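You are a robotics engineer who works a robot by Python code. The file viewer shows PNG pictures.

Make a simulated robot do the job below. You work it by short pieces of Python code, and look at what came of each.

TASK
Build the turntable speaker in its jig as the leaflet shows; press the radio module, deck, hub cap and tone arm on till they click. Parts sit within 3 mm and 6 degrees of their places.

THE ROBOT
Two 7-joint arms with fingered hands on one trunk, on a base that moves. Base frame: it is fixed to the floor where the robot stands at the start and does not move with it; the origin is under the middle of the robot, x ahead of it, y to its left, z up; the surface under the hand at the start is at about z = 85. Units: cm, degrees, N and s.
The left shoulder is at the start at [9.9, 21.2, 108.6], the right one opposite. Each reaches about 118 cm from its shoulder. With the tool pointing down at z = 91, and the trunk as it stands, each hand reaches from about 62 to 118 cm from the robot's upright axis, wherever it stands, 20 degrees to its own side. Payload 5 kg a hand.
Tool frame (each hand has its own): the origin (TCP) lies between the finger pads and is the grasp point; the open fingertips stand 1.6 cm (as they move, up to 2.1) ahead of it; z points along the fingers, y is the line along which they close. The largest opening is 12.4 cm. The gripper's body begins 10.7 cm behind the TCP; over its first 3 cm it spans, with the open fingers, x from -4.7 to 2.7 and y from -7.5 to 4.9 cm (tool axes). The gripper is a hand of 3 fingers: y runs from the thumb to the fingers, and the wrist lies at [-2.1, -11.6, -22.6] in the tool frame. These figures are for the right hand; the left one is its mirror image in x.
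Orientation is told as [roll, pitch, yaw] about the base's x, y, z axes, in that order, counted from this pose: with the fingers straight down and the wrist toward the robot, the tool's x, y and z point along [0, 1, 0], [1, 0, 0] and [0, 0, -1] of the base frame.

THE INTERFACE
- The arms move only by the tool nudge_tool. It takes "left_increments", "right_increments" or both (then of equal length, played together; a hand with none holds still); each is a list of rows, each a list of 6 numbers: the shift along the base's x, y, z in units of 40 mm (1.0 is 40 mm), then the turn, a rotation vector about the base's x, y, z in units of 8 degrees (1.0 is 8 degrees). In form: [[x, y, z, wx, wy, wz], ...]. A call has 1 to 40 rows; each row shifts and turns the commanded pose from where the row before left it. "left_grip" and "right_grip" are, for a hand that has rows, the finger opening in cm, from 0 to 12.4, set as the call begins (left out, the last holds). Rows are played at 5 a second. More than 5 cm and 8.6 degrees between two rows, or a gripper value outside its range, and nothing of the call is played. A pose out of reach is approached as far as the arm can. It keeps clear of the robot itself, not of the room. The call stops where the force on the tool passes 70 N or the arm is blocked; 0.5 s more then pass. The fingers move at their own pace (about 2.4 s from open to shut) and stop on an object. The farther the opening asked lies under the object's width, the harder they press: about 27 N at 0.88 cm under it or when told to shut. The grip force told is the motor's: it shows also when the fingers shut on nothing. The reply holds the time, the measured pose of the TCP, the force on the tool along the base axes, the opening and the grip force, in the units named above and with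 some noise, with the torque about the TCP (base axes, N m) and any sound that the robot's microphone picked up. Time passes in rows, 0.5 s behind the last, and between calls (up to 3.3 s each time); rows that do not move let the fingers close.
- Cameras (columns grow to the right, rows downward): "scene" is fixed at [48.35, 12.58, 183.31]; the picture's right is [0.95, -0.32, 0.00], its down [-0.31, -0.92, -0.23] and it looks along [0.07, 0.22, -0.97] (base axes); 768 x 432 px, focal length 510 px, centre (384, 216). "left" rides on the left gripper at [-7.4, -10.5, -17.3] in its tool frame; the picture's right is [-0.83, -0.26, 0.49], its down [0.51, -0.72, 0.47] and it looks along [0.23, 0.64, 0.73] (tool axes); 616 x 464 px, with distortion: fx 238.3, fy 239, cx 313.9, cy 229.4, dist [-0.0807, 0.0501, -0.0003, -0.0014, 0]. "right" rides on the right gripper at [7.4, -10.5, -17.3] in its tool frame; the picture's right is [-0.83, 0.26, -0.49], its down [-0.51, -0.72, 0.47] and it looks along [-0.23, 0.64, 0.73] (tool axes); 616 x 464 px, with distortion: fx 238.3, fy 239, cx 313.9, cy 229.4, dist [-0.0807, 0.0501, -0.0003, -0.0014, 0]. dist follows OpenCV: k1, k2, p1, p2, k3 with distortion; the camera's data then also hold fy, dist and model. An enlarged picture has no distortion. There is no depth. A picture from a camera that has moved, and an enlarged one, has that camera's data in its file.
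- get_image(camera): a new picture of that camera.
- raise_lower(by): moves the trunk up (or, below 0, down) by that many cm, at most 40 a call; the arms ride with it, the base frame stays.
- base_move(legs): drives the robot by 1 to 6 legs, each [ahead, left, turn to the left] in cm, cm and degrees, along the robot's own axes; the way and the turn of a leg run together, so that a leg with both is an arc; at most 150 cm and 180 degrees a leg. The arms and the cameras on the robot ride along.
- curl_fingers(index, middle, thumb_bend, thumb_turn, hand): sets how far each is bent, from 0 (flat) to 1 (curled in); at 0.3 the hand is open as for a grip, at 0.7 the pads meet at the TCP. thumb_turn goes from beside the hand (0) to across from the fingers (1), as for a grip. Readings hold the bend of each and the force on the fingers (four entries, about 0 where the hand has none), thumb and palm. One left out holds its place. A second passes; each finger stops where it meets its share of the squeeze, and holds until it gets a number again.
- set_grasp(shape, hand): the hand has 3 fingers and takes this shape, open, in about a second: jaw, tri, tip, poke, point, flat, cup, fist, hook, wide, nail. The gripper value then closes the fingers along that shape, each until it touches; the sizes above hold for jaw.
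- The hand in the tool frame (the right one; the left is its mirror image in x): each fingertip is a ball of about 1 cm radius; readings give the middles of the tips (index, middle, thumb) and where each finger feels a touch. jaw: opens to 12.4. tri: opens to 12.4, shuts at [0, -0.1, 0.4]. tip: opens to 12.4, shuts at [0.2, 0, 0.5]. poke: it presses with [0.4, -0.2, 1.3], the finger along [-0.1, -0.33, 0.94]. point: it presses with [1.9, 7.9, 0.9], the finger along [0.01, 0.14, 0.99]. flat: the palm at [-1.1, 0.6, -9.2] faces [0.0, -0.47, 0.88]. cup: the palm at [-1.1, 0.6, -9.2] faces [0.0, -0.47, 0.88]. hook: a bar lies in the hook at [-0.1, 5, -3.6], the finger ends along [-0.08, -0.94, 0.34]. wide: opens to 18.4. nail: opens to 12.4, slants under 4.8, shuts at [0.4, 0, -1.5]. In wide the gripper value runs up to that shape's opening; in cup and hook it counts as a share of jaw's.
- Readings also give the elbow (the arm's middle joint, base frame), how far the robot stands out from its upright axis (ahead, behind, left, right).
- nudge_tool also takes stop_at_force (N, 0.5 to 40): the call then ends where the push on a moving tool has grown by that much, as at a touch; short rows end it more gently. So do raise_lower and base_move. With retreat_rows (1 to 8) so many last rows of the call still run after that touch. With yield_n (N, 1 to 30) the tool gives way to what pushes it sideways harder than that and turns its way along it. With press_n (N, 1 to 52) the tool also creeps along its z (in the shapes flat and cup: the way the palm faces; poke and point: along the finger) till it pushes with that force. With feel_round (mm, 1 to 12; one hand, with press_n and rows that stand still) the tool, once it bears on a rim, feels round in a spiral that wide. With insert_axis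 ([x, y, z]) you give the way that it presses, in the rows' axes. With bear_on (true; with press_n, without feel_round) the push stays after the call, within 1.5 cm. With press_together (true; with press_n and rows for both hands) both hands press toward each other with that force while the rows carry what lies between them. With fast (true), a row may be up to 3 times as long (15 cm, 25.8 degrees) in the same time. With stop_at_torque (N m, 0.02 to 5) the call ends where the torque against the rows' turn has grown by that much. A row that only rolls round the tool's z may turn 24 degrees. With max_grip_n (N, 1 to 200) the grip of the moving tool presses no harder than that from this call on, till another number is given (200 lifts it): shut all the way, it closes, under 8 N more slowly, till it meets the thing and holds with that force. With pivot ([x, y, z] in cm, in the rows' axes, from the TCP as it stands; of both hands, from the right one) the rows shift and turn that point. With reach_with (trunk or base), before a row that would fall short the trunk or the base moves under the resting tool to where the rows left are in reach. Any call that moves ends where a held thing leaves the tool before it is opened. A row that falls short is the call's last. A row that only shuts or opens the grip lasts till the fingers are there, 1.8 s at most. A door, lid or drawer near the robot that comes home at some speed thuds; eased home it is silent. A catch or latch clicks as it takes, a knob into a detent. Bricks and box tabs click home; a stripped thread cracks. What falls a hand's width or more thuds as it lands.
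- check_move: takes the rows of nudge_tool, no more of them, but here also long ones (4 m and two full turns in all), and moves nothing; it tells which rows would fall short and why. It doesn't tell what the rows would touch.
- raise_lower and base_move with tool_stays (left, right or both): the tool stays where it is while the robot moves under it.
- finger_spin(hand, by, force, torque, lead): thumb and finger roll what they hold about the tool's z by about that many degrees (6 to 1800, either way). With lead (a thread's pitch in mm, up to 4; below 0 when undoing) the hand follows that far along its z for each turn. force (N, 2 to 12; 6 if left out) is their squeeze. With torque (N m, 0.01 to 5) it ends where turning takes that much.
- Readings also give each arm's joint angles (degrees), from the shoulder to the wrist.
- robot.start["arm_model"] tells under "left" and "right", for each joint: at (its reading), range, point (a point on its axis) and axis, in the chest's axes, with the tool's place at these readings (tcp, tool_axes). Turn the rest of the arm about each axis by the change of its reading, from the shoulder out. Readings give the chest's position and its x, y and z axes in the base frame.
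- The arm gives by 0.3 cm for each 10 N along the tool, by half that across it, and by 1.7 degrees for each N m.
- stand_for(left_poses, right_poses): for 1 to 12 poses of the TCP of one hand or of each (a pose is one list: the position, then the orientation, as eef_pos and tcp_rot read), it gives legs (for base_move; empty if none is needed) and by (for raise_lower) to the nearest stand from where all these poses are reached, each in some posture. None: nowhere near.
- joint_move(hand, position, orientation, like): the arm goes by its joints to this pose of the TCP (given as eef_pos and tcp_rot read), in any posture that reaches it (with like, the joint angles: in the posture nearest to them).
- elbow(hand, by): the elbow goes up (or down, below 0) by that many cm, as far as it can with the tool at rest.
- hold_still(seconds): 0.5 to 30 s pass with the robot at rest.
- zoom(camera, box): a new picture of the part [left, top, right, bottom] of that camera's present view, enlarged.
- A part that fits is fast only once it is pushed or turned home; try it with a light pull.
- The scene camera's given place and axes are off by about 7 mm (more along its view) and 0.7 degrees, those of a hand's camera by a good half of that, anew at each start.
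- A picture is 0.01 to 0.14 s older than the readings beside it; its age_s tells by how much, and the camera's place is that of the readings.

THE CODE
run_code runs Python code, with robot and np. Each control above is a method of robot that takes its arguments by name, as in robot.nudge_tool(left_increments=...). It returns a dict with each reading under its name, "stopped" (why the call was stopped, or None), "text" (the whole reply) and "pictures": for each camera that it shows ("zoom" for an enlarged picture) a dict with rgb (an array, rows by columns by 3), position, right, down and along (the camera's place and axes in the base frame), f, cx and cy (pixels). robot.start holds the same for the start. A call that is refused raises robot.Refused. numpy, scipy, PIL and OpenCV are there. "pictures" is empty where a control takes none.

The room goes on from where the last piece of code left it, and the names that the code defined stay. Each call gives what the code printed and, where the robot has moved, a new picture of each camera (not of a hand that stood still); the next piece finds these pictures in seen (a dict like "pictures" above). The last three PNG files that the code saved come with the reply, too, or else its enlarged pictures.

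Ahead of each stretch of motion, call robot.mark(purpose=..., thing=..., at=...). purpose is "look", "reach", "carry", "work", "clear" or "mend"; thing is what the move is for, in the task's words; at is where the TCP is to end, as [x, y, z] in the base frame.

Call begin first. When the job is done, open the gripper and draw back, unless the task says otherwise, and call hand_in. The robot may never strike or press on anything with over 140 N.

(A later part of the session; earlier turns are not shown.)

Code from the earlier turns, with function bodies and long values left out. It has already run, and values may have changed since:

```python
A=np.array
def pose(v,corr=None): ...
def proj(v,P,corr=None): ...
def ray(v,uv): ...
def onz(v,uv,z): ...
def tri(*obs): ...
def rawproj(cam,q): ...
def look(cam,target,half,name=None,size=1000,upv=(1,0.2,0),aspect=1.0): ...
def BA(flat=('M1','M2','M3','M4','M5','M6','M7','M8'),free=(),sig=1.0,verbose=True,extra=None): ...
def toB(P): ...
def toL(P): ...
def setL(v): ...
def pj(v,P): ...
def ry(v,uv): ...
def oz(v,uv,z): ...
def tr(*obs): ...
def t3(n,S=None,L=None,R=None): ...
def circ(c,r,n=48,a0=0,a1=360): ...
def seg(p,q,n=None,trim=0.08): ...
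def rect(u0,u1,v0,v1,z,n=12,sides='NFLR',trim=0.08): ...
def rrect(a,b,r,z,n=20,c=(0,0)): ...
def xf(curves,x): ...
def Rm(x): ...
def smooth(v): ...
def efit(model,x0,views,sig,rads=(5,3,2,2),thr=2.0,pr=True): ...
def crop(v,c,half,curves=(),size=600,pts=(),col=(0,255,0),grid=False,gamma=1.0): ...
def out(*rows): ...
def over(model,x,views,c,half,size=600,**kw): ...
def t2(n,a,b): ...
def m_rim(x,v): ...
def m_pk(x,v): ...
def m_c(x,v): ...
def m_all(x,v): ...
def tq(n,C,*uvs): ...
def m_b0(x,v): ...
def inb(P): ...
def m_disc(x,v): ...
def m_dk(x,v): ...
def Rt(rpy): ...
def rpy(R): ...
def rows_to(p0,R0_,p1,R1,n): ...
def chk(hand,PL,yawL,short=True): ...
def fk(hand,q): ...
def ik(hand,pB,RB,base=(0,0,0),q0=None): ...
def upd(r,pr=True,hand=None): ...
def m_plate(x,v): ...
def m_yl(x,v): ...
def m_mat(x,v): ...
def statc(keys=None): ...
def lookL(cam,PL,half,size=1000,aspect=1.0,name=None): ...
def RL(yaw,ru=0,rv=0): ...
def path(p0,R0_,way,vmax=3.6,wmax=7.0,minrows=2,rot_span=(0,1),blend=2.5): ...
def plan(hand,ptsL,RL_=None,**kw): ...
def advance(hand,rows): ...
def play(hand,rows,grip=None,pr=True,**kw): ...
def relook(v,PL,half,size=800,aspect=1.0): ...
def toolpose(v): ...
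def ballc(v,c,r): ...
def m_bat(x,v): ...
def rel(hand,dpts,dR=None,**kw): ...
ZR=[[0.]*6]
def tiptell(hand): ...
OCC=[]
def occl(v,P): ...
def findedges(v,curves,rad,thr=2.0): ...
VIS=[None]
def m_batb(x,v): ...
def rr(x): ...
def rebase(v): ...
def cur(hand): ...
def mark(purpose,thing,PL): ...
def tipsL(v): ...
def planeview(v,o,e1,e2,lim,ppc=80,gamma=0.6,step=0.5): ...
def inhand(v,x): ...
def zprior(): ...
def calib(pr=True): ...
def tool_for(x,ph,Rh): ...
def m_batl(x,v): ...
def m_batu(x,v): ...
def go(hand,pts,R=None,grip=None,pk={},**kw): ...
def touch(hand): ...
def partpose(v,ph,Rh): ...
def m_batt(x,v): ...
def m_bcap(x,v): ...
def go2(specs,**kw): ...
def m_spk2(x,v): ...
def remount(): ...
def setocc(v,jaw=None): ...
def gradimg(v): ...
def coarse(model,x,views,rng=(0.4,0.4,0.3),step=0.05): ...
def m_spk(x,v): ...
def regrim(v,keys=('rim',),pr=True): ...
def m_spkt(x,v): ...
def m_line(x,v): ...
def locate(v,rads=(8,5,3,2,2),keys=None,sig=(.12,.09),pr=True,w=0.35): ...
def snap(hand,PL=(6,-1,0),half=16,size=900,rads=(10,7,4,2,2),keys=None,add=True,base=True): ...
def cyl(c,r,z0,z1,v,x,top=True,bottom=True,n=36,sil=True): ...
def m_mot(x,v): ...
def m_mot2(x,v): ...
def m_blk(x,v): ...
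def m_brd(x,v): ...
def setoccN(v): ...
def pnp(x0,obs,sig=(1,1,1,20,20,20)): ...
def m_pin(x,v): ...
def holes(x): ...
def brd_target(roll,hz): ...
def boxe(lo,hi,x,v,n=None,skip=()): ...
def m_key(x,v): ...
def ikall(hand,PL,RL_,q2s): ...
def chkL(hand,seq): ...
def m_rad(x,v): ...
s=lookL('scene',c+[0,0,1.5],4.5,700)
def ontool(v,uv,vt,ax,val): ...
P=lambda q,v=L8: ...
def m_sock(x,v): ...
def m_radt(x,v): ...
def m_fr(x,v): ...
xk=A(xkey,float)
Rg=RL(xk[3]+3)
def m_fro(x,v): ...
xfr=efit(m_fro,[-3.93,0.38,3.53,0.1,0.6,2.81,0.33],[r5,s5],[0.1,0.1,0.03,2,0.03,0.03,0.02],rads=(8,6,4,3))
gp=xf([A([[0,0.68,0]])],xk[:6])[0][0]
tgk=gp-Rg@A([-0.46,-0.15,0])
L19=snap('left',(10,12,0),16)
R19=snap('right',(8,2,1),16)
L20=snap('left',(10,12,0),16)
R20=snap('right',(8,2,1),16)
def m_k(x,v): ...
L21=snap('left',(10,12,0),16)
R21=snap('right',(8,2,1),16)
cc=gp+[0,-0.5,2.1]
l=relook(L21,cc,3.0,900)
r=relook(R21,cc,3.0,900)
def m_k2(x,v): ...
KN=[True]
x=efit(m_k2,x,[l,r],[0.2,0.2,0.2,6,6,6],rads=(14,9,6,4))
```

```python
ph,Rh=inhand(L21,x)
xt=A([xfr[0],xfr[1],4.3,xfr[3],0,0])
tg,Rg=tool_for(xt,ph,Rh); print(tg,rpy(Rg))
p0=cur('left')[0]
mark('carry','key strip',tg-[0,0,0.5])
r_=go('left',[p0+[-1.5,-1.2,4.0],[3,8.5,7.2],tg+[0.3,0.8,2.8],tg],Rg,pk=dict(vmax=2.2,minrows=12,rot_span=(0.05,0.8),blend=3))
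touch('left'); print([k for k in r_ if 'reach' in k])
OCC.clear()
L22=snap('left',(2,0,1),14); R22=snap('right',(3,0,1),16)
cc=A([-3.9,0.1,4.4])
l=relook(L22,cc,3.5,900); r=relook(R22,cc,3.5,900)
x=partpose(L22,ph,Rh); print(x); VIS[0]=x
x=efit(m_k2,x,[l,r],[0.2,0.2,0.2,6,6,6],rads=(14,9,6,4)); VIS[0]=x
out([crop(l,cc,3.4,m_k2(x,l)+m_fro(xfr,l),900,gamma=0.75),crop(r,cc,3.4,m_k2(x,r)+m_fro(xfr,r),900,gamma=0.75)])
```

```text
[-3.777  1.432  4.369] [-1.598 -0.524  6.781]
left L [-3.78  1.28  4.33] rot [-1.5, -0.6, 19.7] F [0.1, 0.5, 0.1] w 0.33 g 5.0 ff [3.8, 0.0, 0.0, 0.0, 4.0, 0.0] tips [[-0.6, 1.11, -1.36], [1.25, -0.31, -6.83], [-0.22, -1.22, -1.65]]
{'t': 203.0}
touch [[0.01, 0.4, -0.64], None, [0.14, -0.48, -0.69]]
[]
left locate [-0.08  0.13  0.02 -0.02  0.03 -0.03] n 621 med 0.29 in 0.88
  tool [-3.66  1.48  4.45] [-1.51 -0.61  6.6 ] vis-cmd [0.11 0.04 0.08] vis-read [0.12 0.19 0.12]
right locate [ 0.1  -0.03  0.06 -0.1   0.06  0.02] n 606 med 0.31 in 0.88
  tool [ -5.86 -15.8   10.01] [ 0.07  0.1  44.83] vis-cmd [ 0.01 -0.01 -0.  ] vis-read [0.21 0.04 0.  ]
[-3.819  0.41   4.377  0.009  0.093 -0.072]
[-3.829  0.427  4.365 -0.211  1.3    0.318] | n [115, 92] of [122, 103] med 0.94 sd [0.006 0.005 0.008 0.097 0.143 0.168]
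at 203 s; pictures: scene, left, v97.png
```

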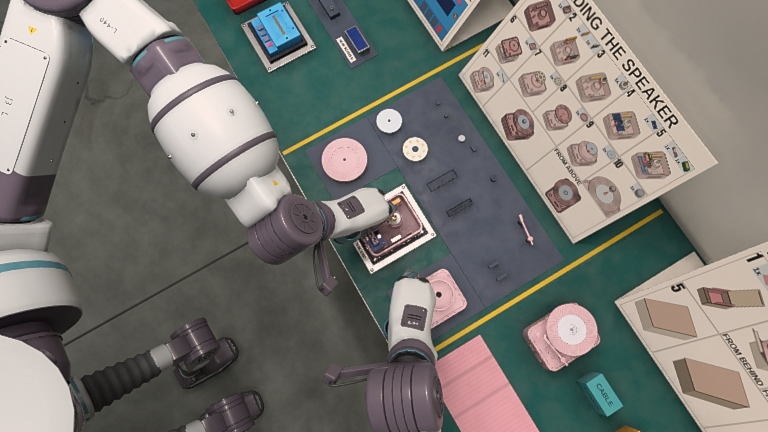

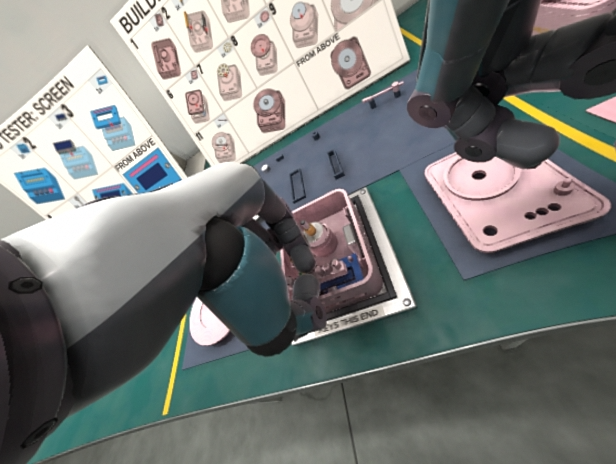

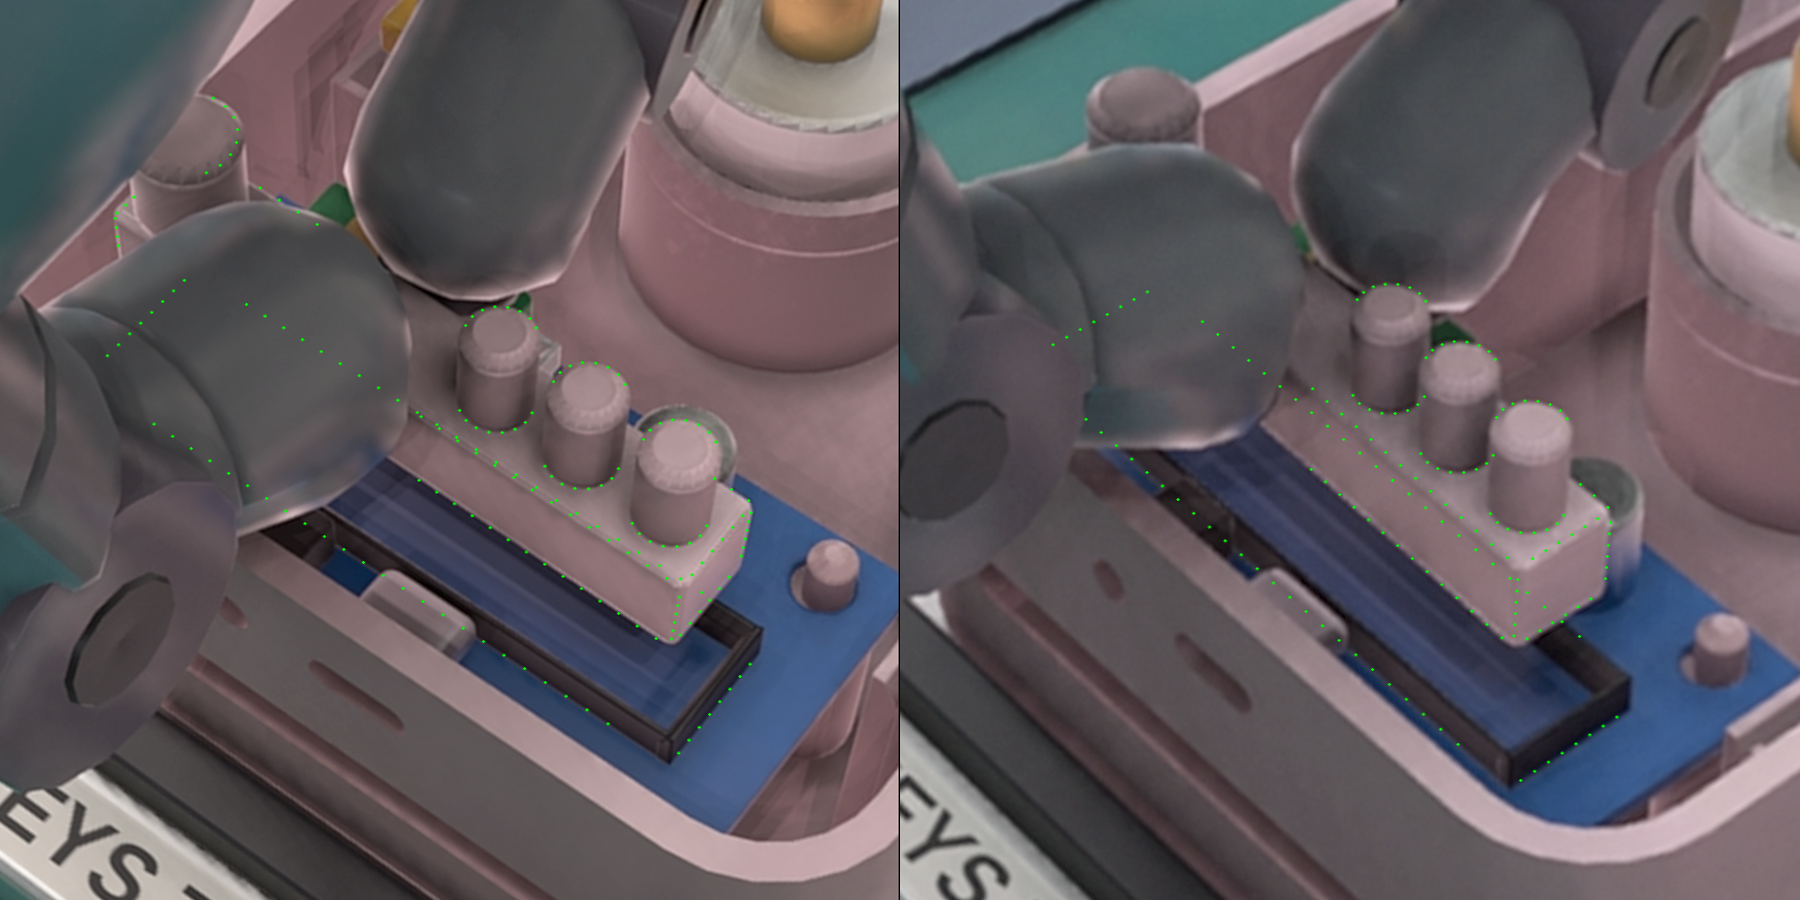

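```python
ph,Rh=inhand(L22,x)
xt=A([xfr[0]+0.02,xfr[1],3.72,xfr[3],0,0])
tg,Rg=tool_for(xt,ph,Rh); print(tg,rpy(Rg))
go('left',[tg+[0,0,0.3],tg],Rg,pk=dict(vmax=0.2,minrows=4,blend=0.1,rot_span=(0,0.6)),stop_at_force=2); touch('left')
def meas_key():
    global l,r,s,x,Lc,Rc
    OCC.clear()
    Lc=snap('left',(2,0,1),14); Rc=snap('right',(3,0,1),16)
    cc=A([-3.9,0.1,4.1])
    l=relook(Lc,cc,3.5,900); r=relook(Rc,cc,3.5,900); s=lookL('scene',cc+[0,-1.2,0],2.4,800)
    x=partpose(Lc,ph,Rh); print(x); VIS[0]=x
    x=efit(m_k2,x,[l,r,s],[0.2,0.2,0.2,6,6,6],rads=(10,6,4)); VIS[0]=x
    out([crop(l,cc,3.4,m_k2(x,l)+m_fro(xfr,l),900,gamma=0.75),crop(r,cc,3.4,m_k2(x,r)+m_fro(xfr,r),900,gamma=0.75)],[crop(s,cc+[0,-1.2,0],2.3,m_k2(x,s)+m_fro(xfr,s),800,gamma=0.75)])
meas_key()
```

```text
[-3.752  1.417  3.78 ] [-2.842 -0.771  7.016]
left L [-3.78  1.3   3.76] rot [-2.8, -1.1, 19.9] F [-0.3, -0.4, 0.1] w 0.33 g 5.1 ff [3.9, 0.1, 0.0, 0.1, 4.0, 0.0] tips [[-0.6, 1.11, -1.36], [1.25, -0.31, -6.83], [-0.22, -1.22, -1.65]]
{'t': 204.2}
touch [[0.07, 0.35, -0.59], None, [0.11, -0.46, -0.72]]
left locate [-0.1   0.26  0.05  0.03  0.08 -0.01] n 611 med 0.24 in 0.89
  tool [-3.7   1.48  3.77] [-2.75 -0.9   6.89] vis-cmd [ 0.05  0.06 -0.01] vis-read [0.08 0.17 0.  ]
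right locate [ 0.1  -0.03  0.07 -0.1   0.07  0.  ] n 609 med 0.3 in 0.86
  tool [ -5.87 -15.81  10.01] [ 0.09  0.11 44.81] vis-cmd [-0.01 -0.01  0.  ] vis-read [0.21 0.04 0.01]
[-3.859  0.426  3.704  0.062  0.106 -0.117]
[-3.862  0.402  3.709 -0.367 -0.47   0.596] | n [115, 90, 88] of [122, 103, 103] med 1.07 sd [0.003 0.003 0.005 0.078 0.123 0.114]
at 204 s; pictures: scene, left, v98.png, v99.png
```

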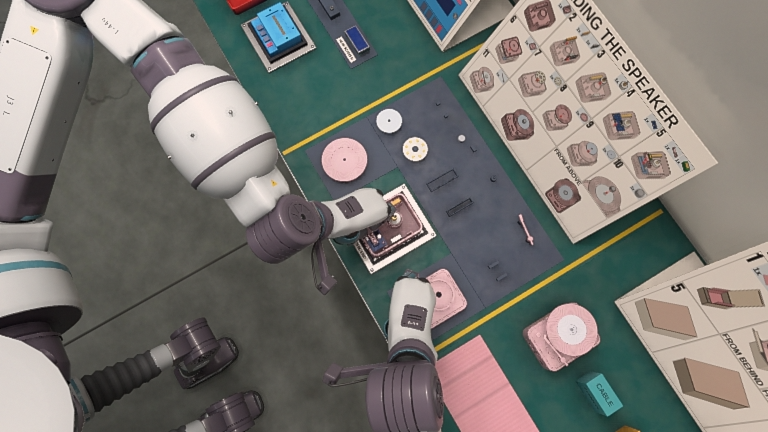

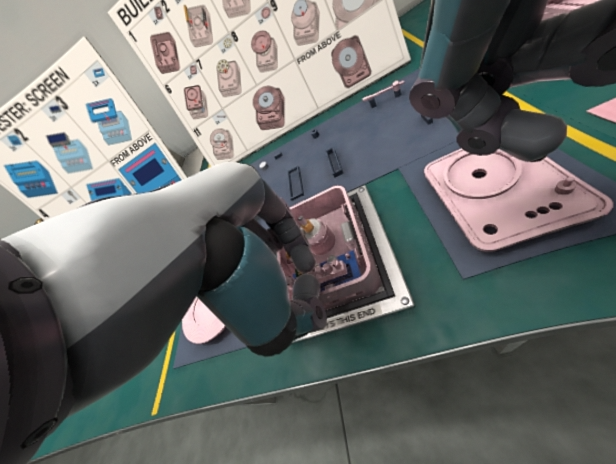

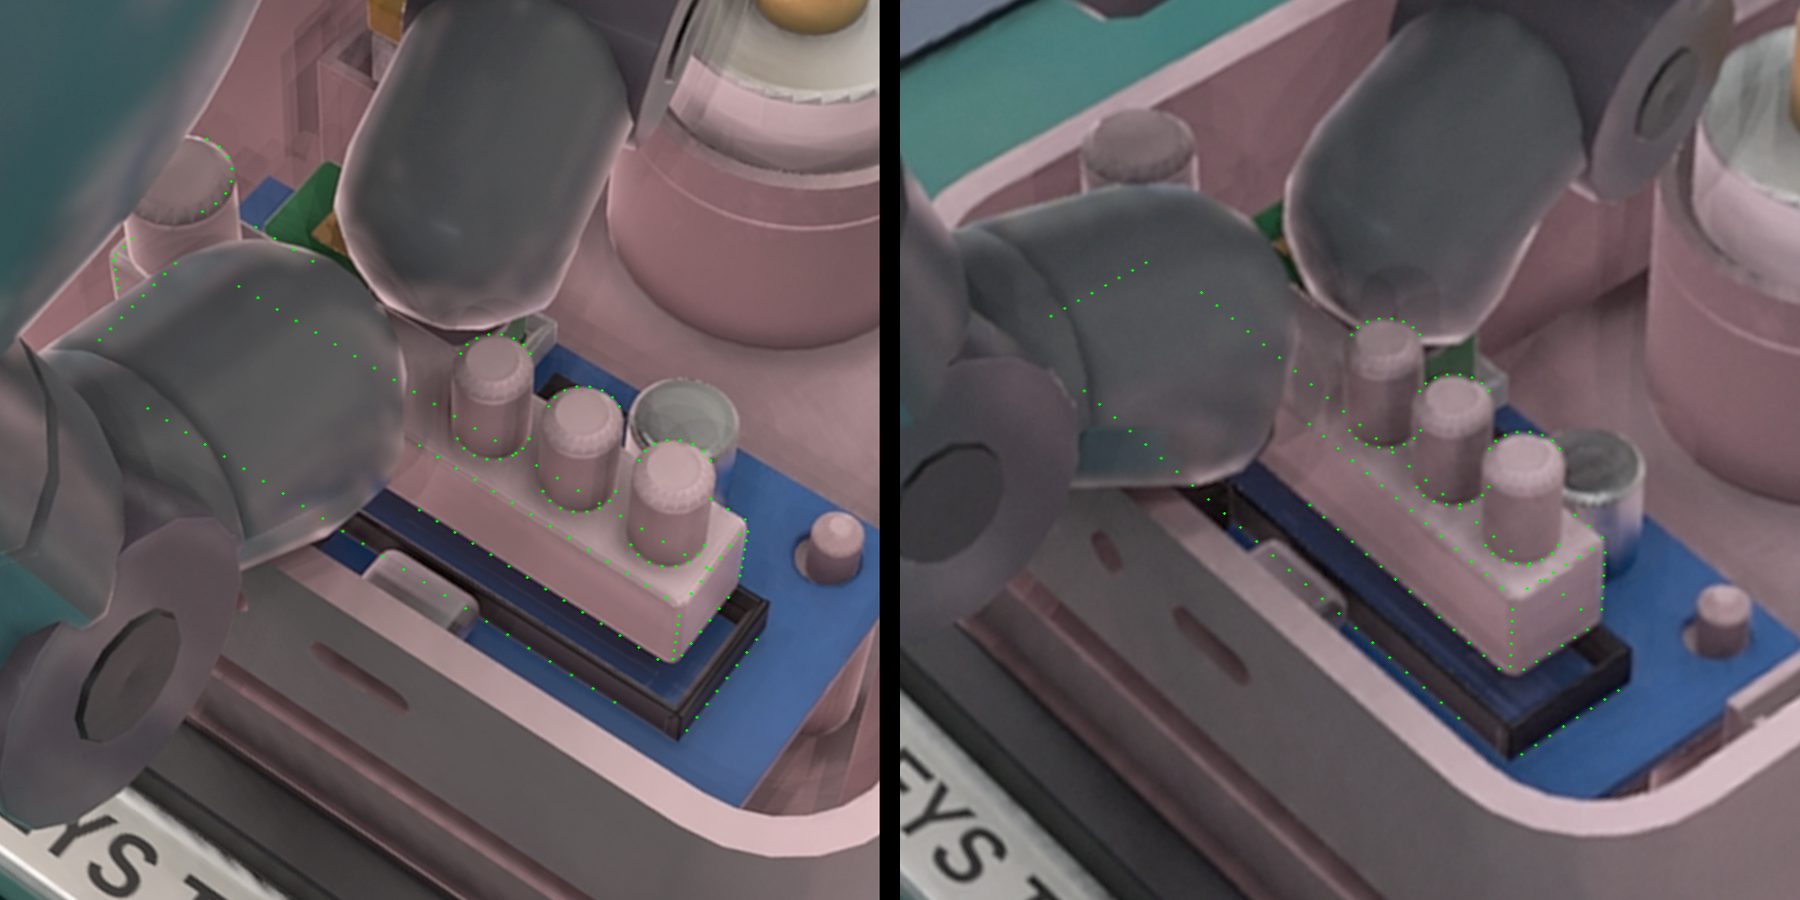

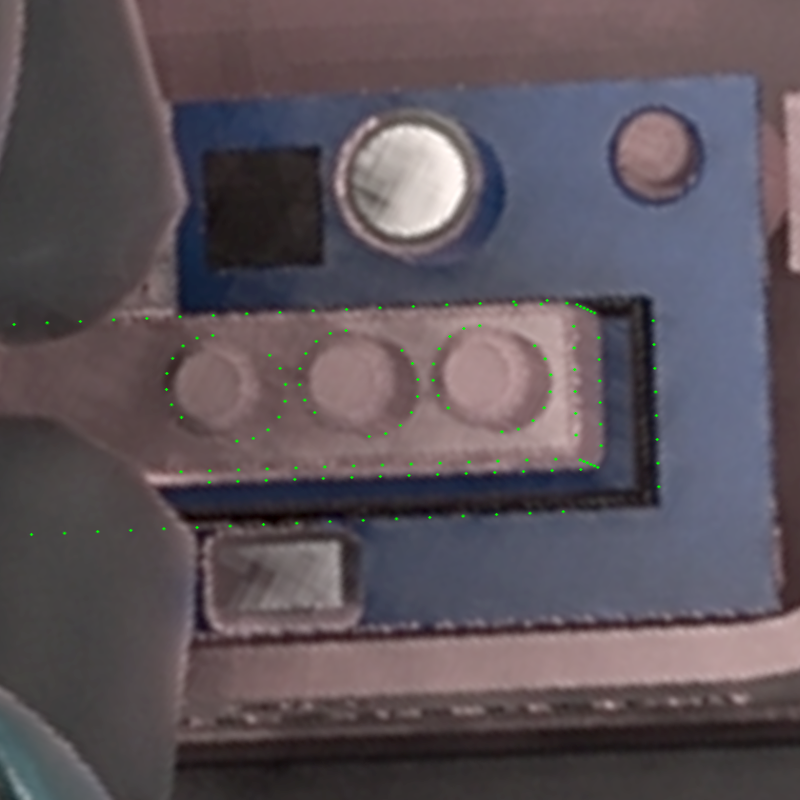

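```python
ph,Rh=inhand(Lc,x)
play('left',rel('left',[[-0.075,-0.04,-0.03],[-0.075,-0.04,-0.3]],dR=[0,0,0.4],vmax=0.08,minrows=4,blend=0.03,rot_span=(0,0.4)),stop_at_force=1.5); touch('left')
meas_key()
```

```text
left L [-3.81  1.3   3.78] rot [-2.8, -1.0, 20.2] F [0.4, -0.4, 0.0] w 0.35 g 5.1 ff [4.3, 0.0, 0.0, 0.1, 3.9, 0.1] tips [[-0.6, 1.11, -1.36], [1.25, -0.31, -6.83], [-0.22, -1.22, -1.65]]
{'stopped': "stopped in row 3 (left hand): the force on the tool changed by as much as was asked; the commanded pose now lies on the row's line, as far along as the tool got", 't': 205.2, 'stopped in row 3 (left hand)': "the force on the tool changed by as much as was asked; the commanded pose now lies on the row's line, as far along as the tool got"}
touch [[-0.04, 0.54, -0.62], None, [0.17, -0.44, -0.71]]
left locate [-0.07  0.09  0.04 -0.04 -0.   -0.02] n 606 med 0.31 in 0.89
  tool [-3.73  1.41  3.74] [-2.81 -0.95  7.19] vis-cmd [ 0.08  0.11 -0.05] vis-read [ 0.08  0.11 -0.05]
right locate [ 0.1  -0.03  0.08 -0.1   0.09  0.  ] n 612 med 0.31 in 0.87
  tool [ -5.88 -15.79  10.03] [ 0.1   0.12 44.82] vis-cmd [-0.01  0.02  0.02] vis-read [0.2  0.04 0.03]
[-3.891  0.331  3.679 -0.059 -0.525  0.533]
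[-3.884  0.333  3.69   0.051 -0.439  0.498] | n [116, 93, 89] of [122, 103, 103] med 0.97 sd [0.003 0.003 0.005 0.067 0.121 0.111]
at 205 s; pictures: scene, v100.png, v101.png
```

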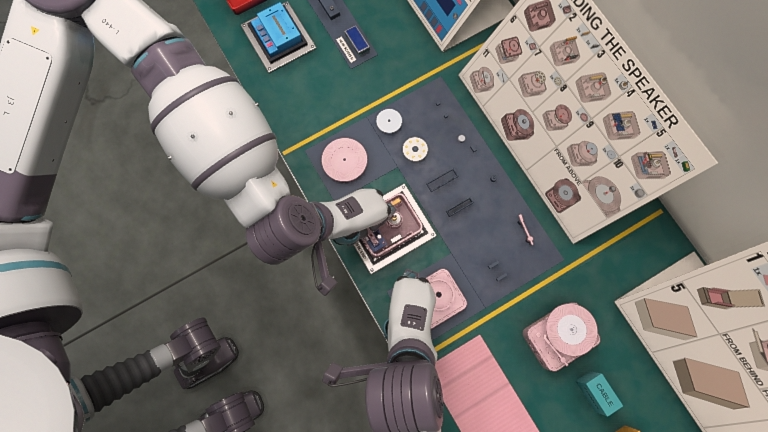

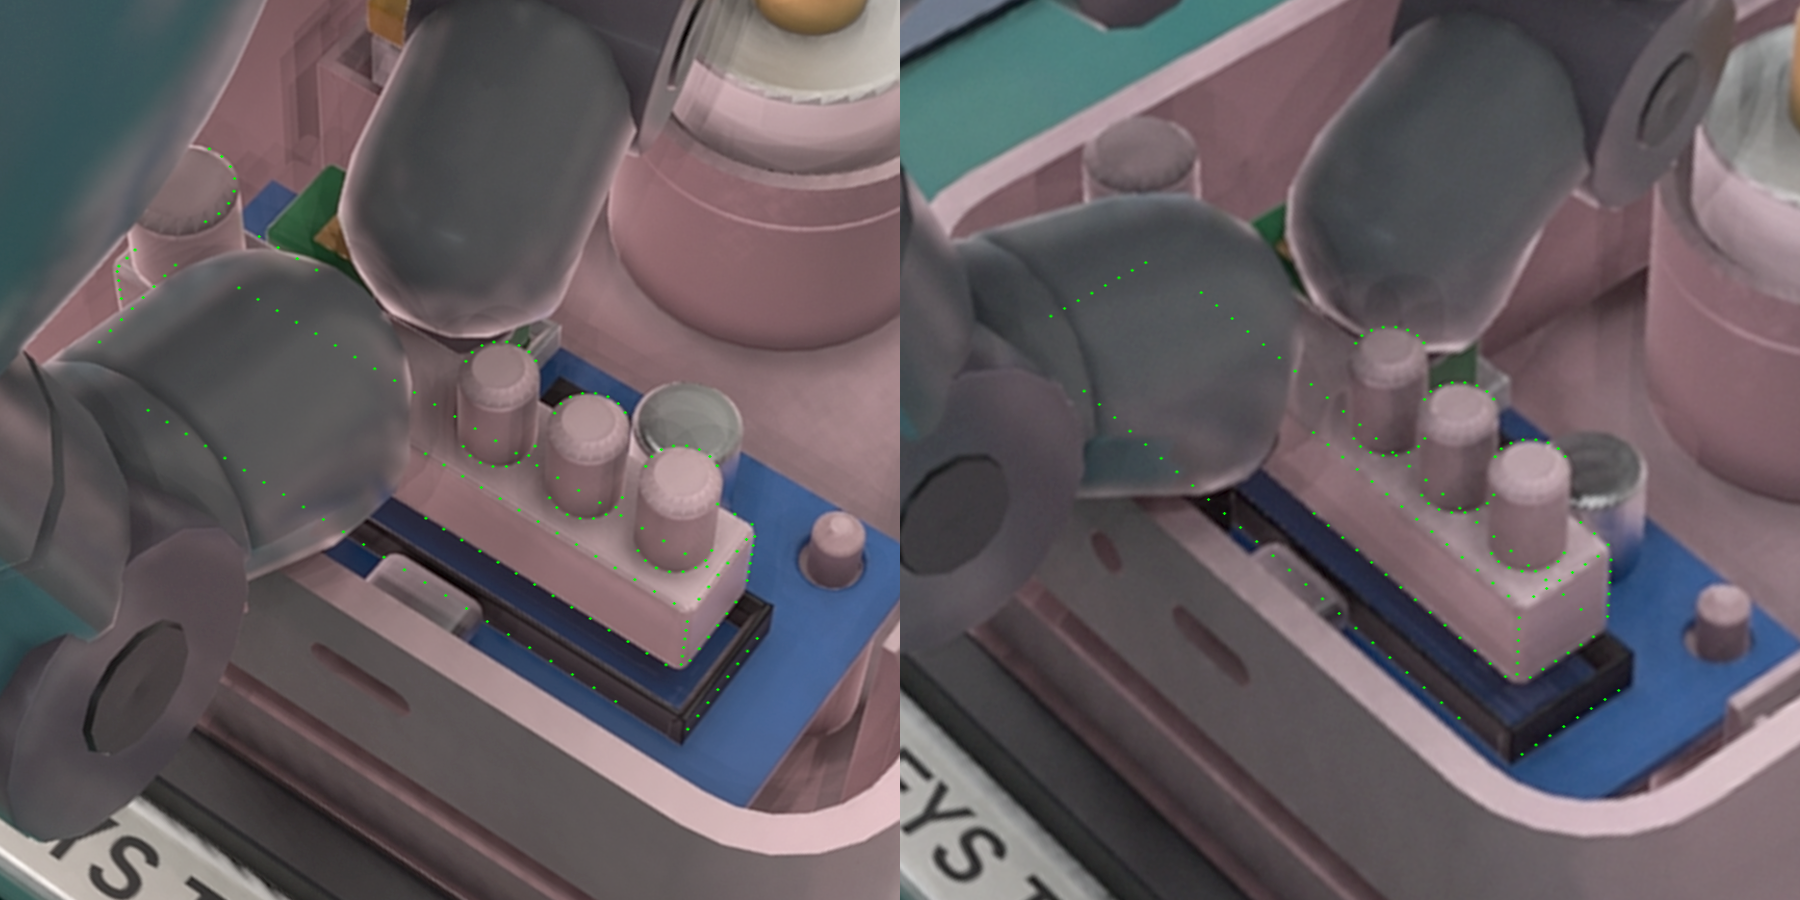

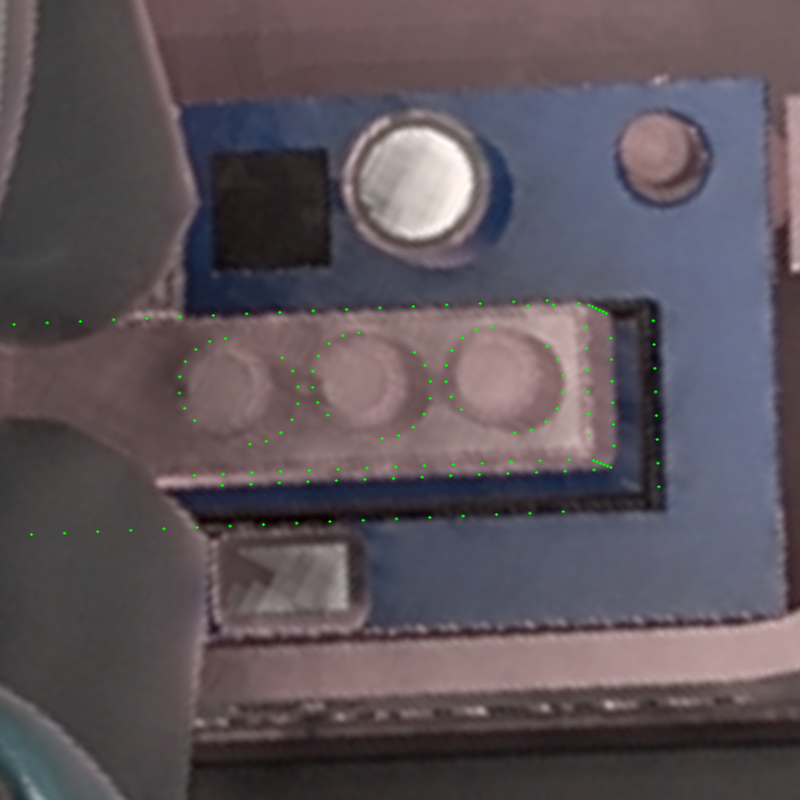

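```python
ph,Rh=inhand(Lc,x)
play('left',rel('left',[[0,0,0.05],[-0.09,0,0.06]],minrows=3,blend=0.02)); touch('left')
meas_key()
def m_frr(y,v):
    a,b=0.602,2.819; o=[seg([-a,-b,-0.33],[a,-b,-0.33],8,0.1)] if v['cam']!='scene' else [seg([-a,-b,0],[a,-b,0],8,0.1)]
    z=-0.33 if v['cam']!='scene' else 0
    o+=[seg([-a,-b,z],[-a,-1.55,z],12,0.05),seg([a,-b,-0.33],[a,-b,0],4,0.1)]
    return xf(o,y)
xfr2=efit(m_frr,xfr[:4],[l,r,s],[0.1,0.1,0.005,0.3],rads=(8,6,4,3))
```

```text
left L [-3.97  1.33  3.75] rot [-2.8, -1.0, 20.2] F [0.0, 0.5, 0.3] w 0.33 g 5.1 ff [3.5, 0.0, 0.0, 0.0, 3.9, 0.0] tips [[-0.6, 1.11, -1.36], [1.25, -0.31, -6.83], [-0.33, -1.24, -1.67]]
{'t': 206.1}
touch [[-0.15, 0.3, -0.6], None, [0.11, -0.53, -0.61]]
left locate [ 0.05  0.28  0.15 -0.02  0.13 -0.06] n 616 med 0.32 in 0.85
  tool [-3.86  1.47  3.77] [-2.79 -0.99  7.2 ] vis-cmd [-0.04  0.07 -0.03] vis-read [0.11 0.15 0.02]
right locate [ 0.09 -0.03  0.1  -0.12  0.08  0.  ] n 621 med 0.32 in 0.85
  tool [ -5.89 -15.79  10.05] [ 0.08  0.12 44.82] vis-cmd [-0.01 -0.    0.01] vis-read [0.2  0.03 0.03]
[-4.015  0.398  3.723  0.054 -0.41   0.463]
[-3.979  0.357  3.725 -1.132 -0.936  1.65 ] | n [96, 67, 69] of [122, 103, 103] med 1.73 sd [0.004 0.003 0.005 0.091 0.128 0.158]
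[-3.964  0.311  3.613  0.131] | n [24, 24, 24] of [24, 24, 24] med 0.37 sd [0.008 0.003 0.006 0.195]
at 206 s; pictures: scene, v102.png, v103.png
```

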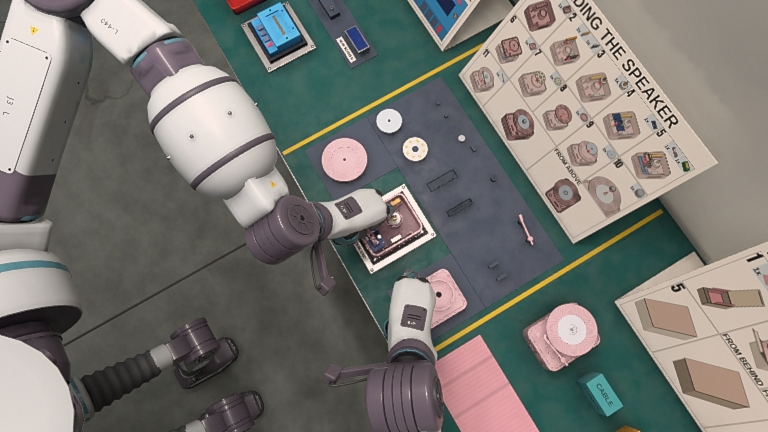

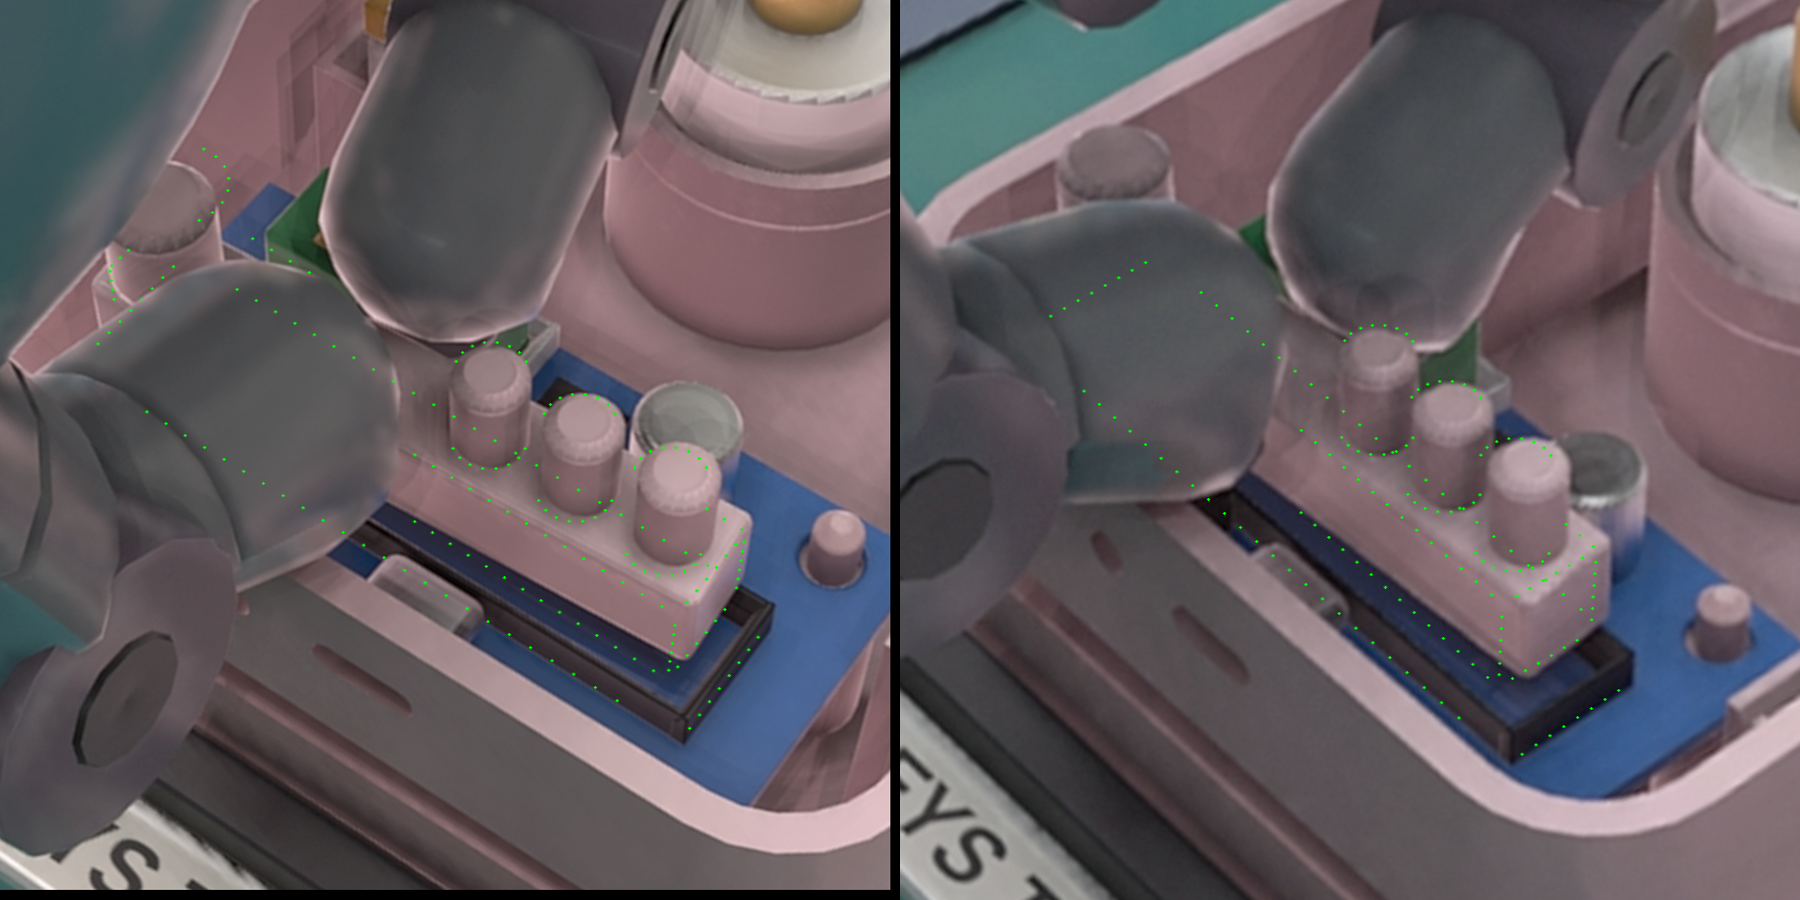

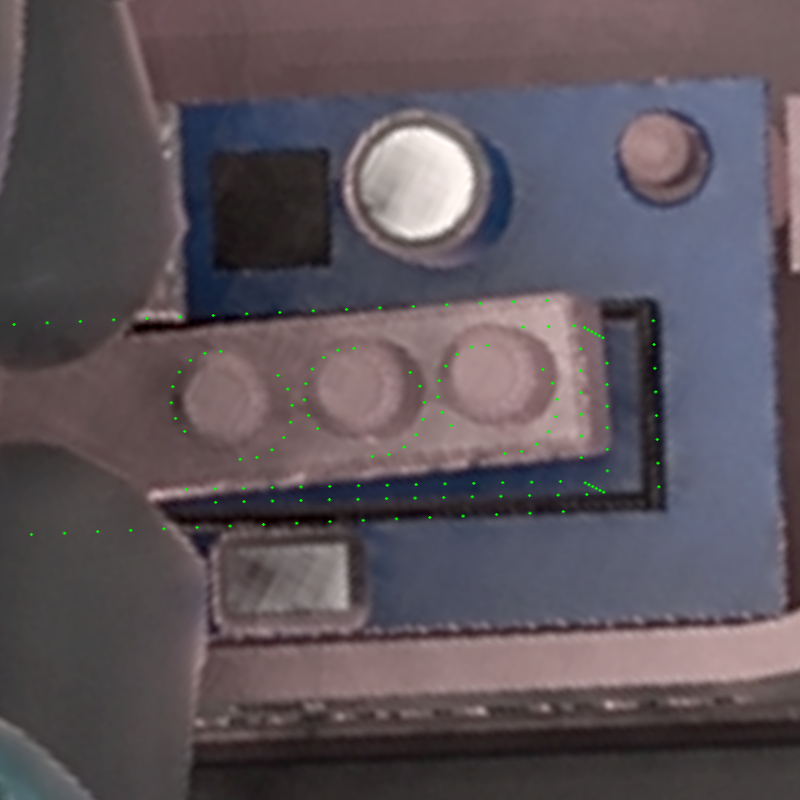

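```python
x=A([-3.98,0.38,3.73,3.3,-0.4,0.5]); VIS[0]=x
x=efit(m_k2,x,[l,r,s],[0.2,0.2,0.2,6,6,6],rads=(12,8,6,4)); VIS[0]=x
cc=A([-3.9,0.1,4.1])
out([crop(l,cc,3.4,m_k2(x,l),900,gamma=0.75),crop(r,cc,3.4,m_k2(x,r),900,gamma=0.75)],[crop(s,cc+[0,-1.2,0],2.3,m_k2(x,s)+m_frr(xfr2,s),800,gamma=0.75)])
print(inhand(Lc,x)[0])
```

```text
[-3.943  0.376  3.701  3.262  0.119 -0.911] | n [116, 89, 85] of [122, 103, 103] med 0.86 sd [0.003 0.003 0.004 0.078 0.119 0.105]
[-1.074 -0.218  0.116]
at 206 s; pictures: v104.png, v105.png
```

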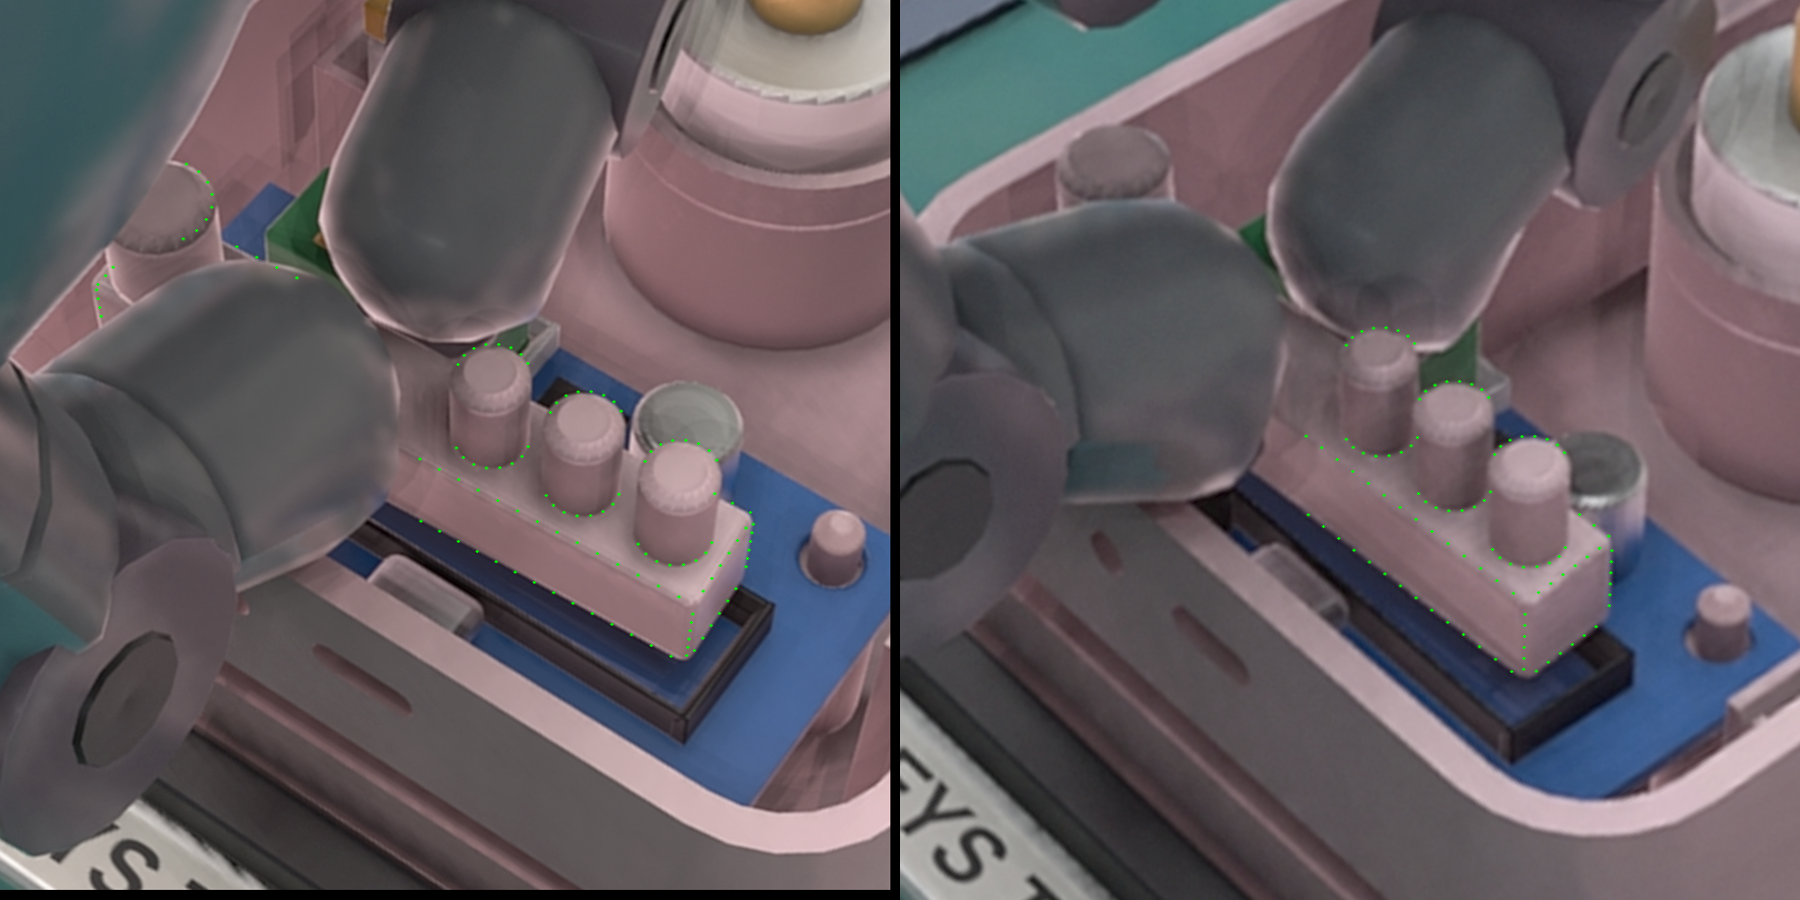

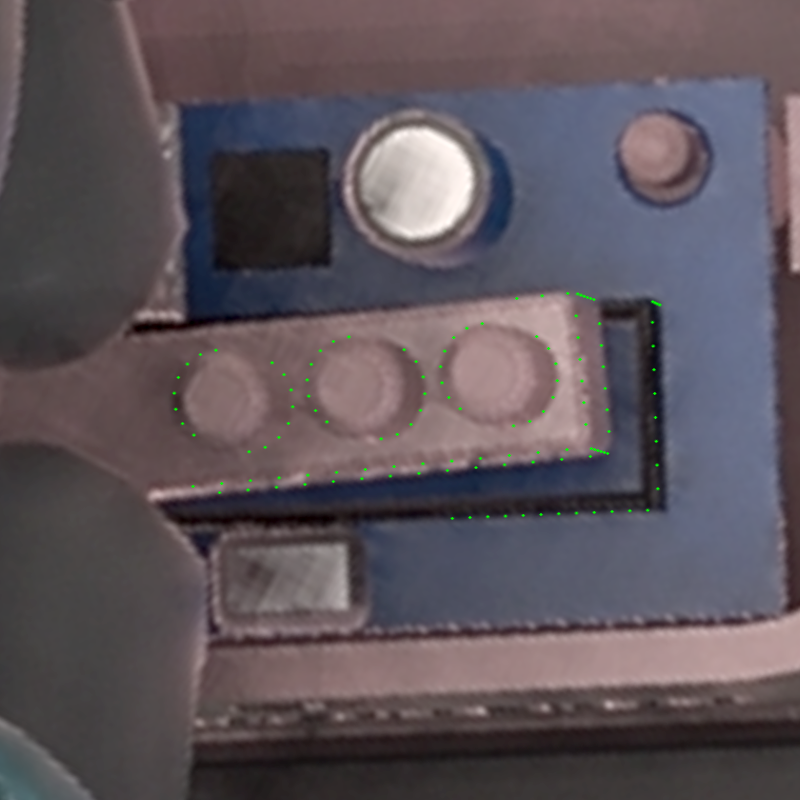

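```python
ph,Rh=inhand(Lc,x)
xt=A([xfr2[0]+0.005,xfr2[1]+0.02,3.72,0.15,x[4],x[5]])
tg,Rg=tool_for(xt,ph,Rh); print(tg-Lc['tp'],rpy(Rg))
go('left',[tg],Rg,pk=dict(minrows=3)); touch('left')
meas_key()
```

```text
[ 0.044 -0.05   0.02 ] [-2.735 -0.99   4.084]
left L [-3.85  1.29  3.79] rot [-2.5, -1.0, 17.3] F [0.0, 0.3, 0.0] w 0.33 g 5.3 ff [3.4, 0.1, 0.0, 0.1, 3.6, 0.0] tips [[-0.6, 1.11, -1.36], [1.25, -0.31, -6.83], [-0.36, -1.29, -1.69]]
{'t': 207.0}
touch [[-0.06, 0.38, -0.54], None, [0.07, -0.47, -0.56]]
left locate [-0.08  0.19  0.11 -0.    0.12  0.07] n 616 med 0.25 in 0.88
  tool [-3.75  1.37  3.76] [-2.66 -1.    4.47] vis-cmd [ 0.07 -0.05 -0.03] vis-read [ 0.11  0.08 -0.03]
right locate [ 0.09 -0.03  0.08 -0.11  0.07 -0.01] n 598 med 0.32 in 0.87
  tool [ -5.87 -15.81  10.02] [ 0.09  0.1  44.81] vis-cmd [ 0.01 -0.02 -0.02] vis-read [0.2  0.03 0.02]
[-3.877  0.276  3.687  0.534  0.196 -0.911]
[-3.819  0.227  3.68   0.893 -0.272 -2.788] | n [106, 74, 69] of [122, 103, 103] med 1.26 sd [0.004 0.003 0.006 0.092 0.148 0.135]
at 207 s; pictures: scene, v106.png, v107.png
```

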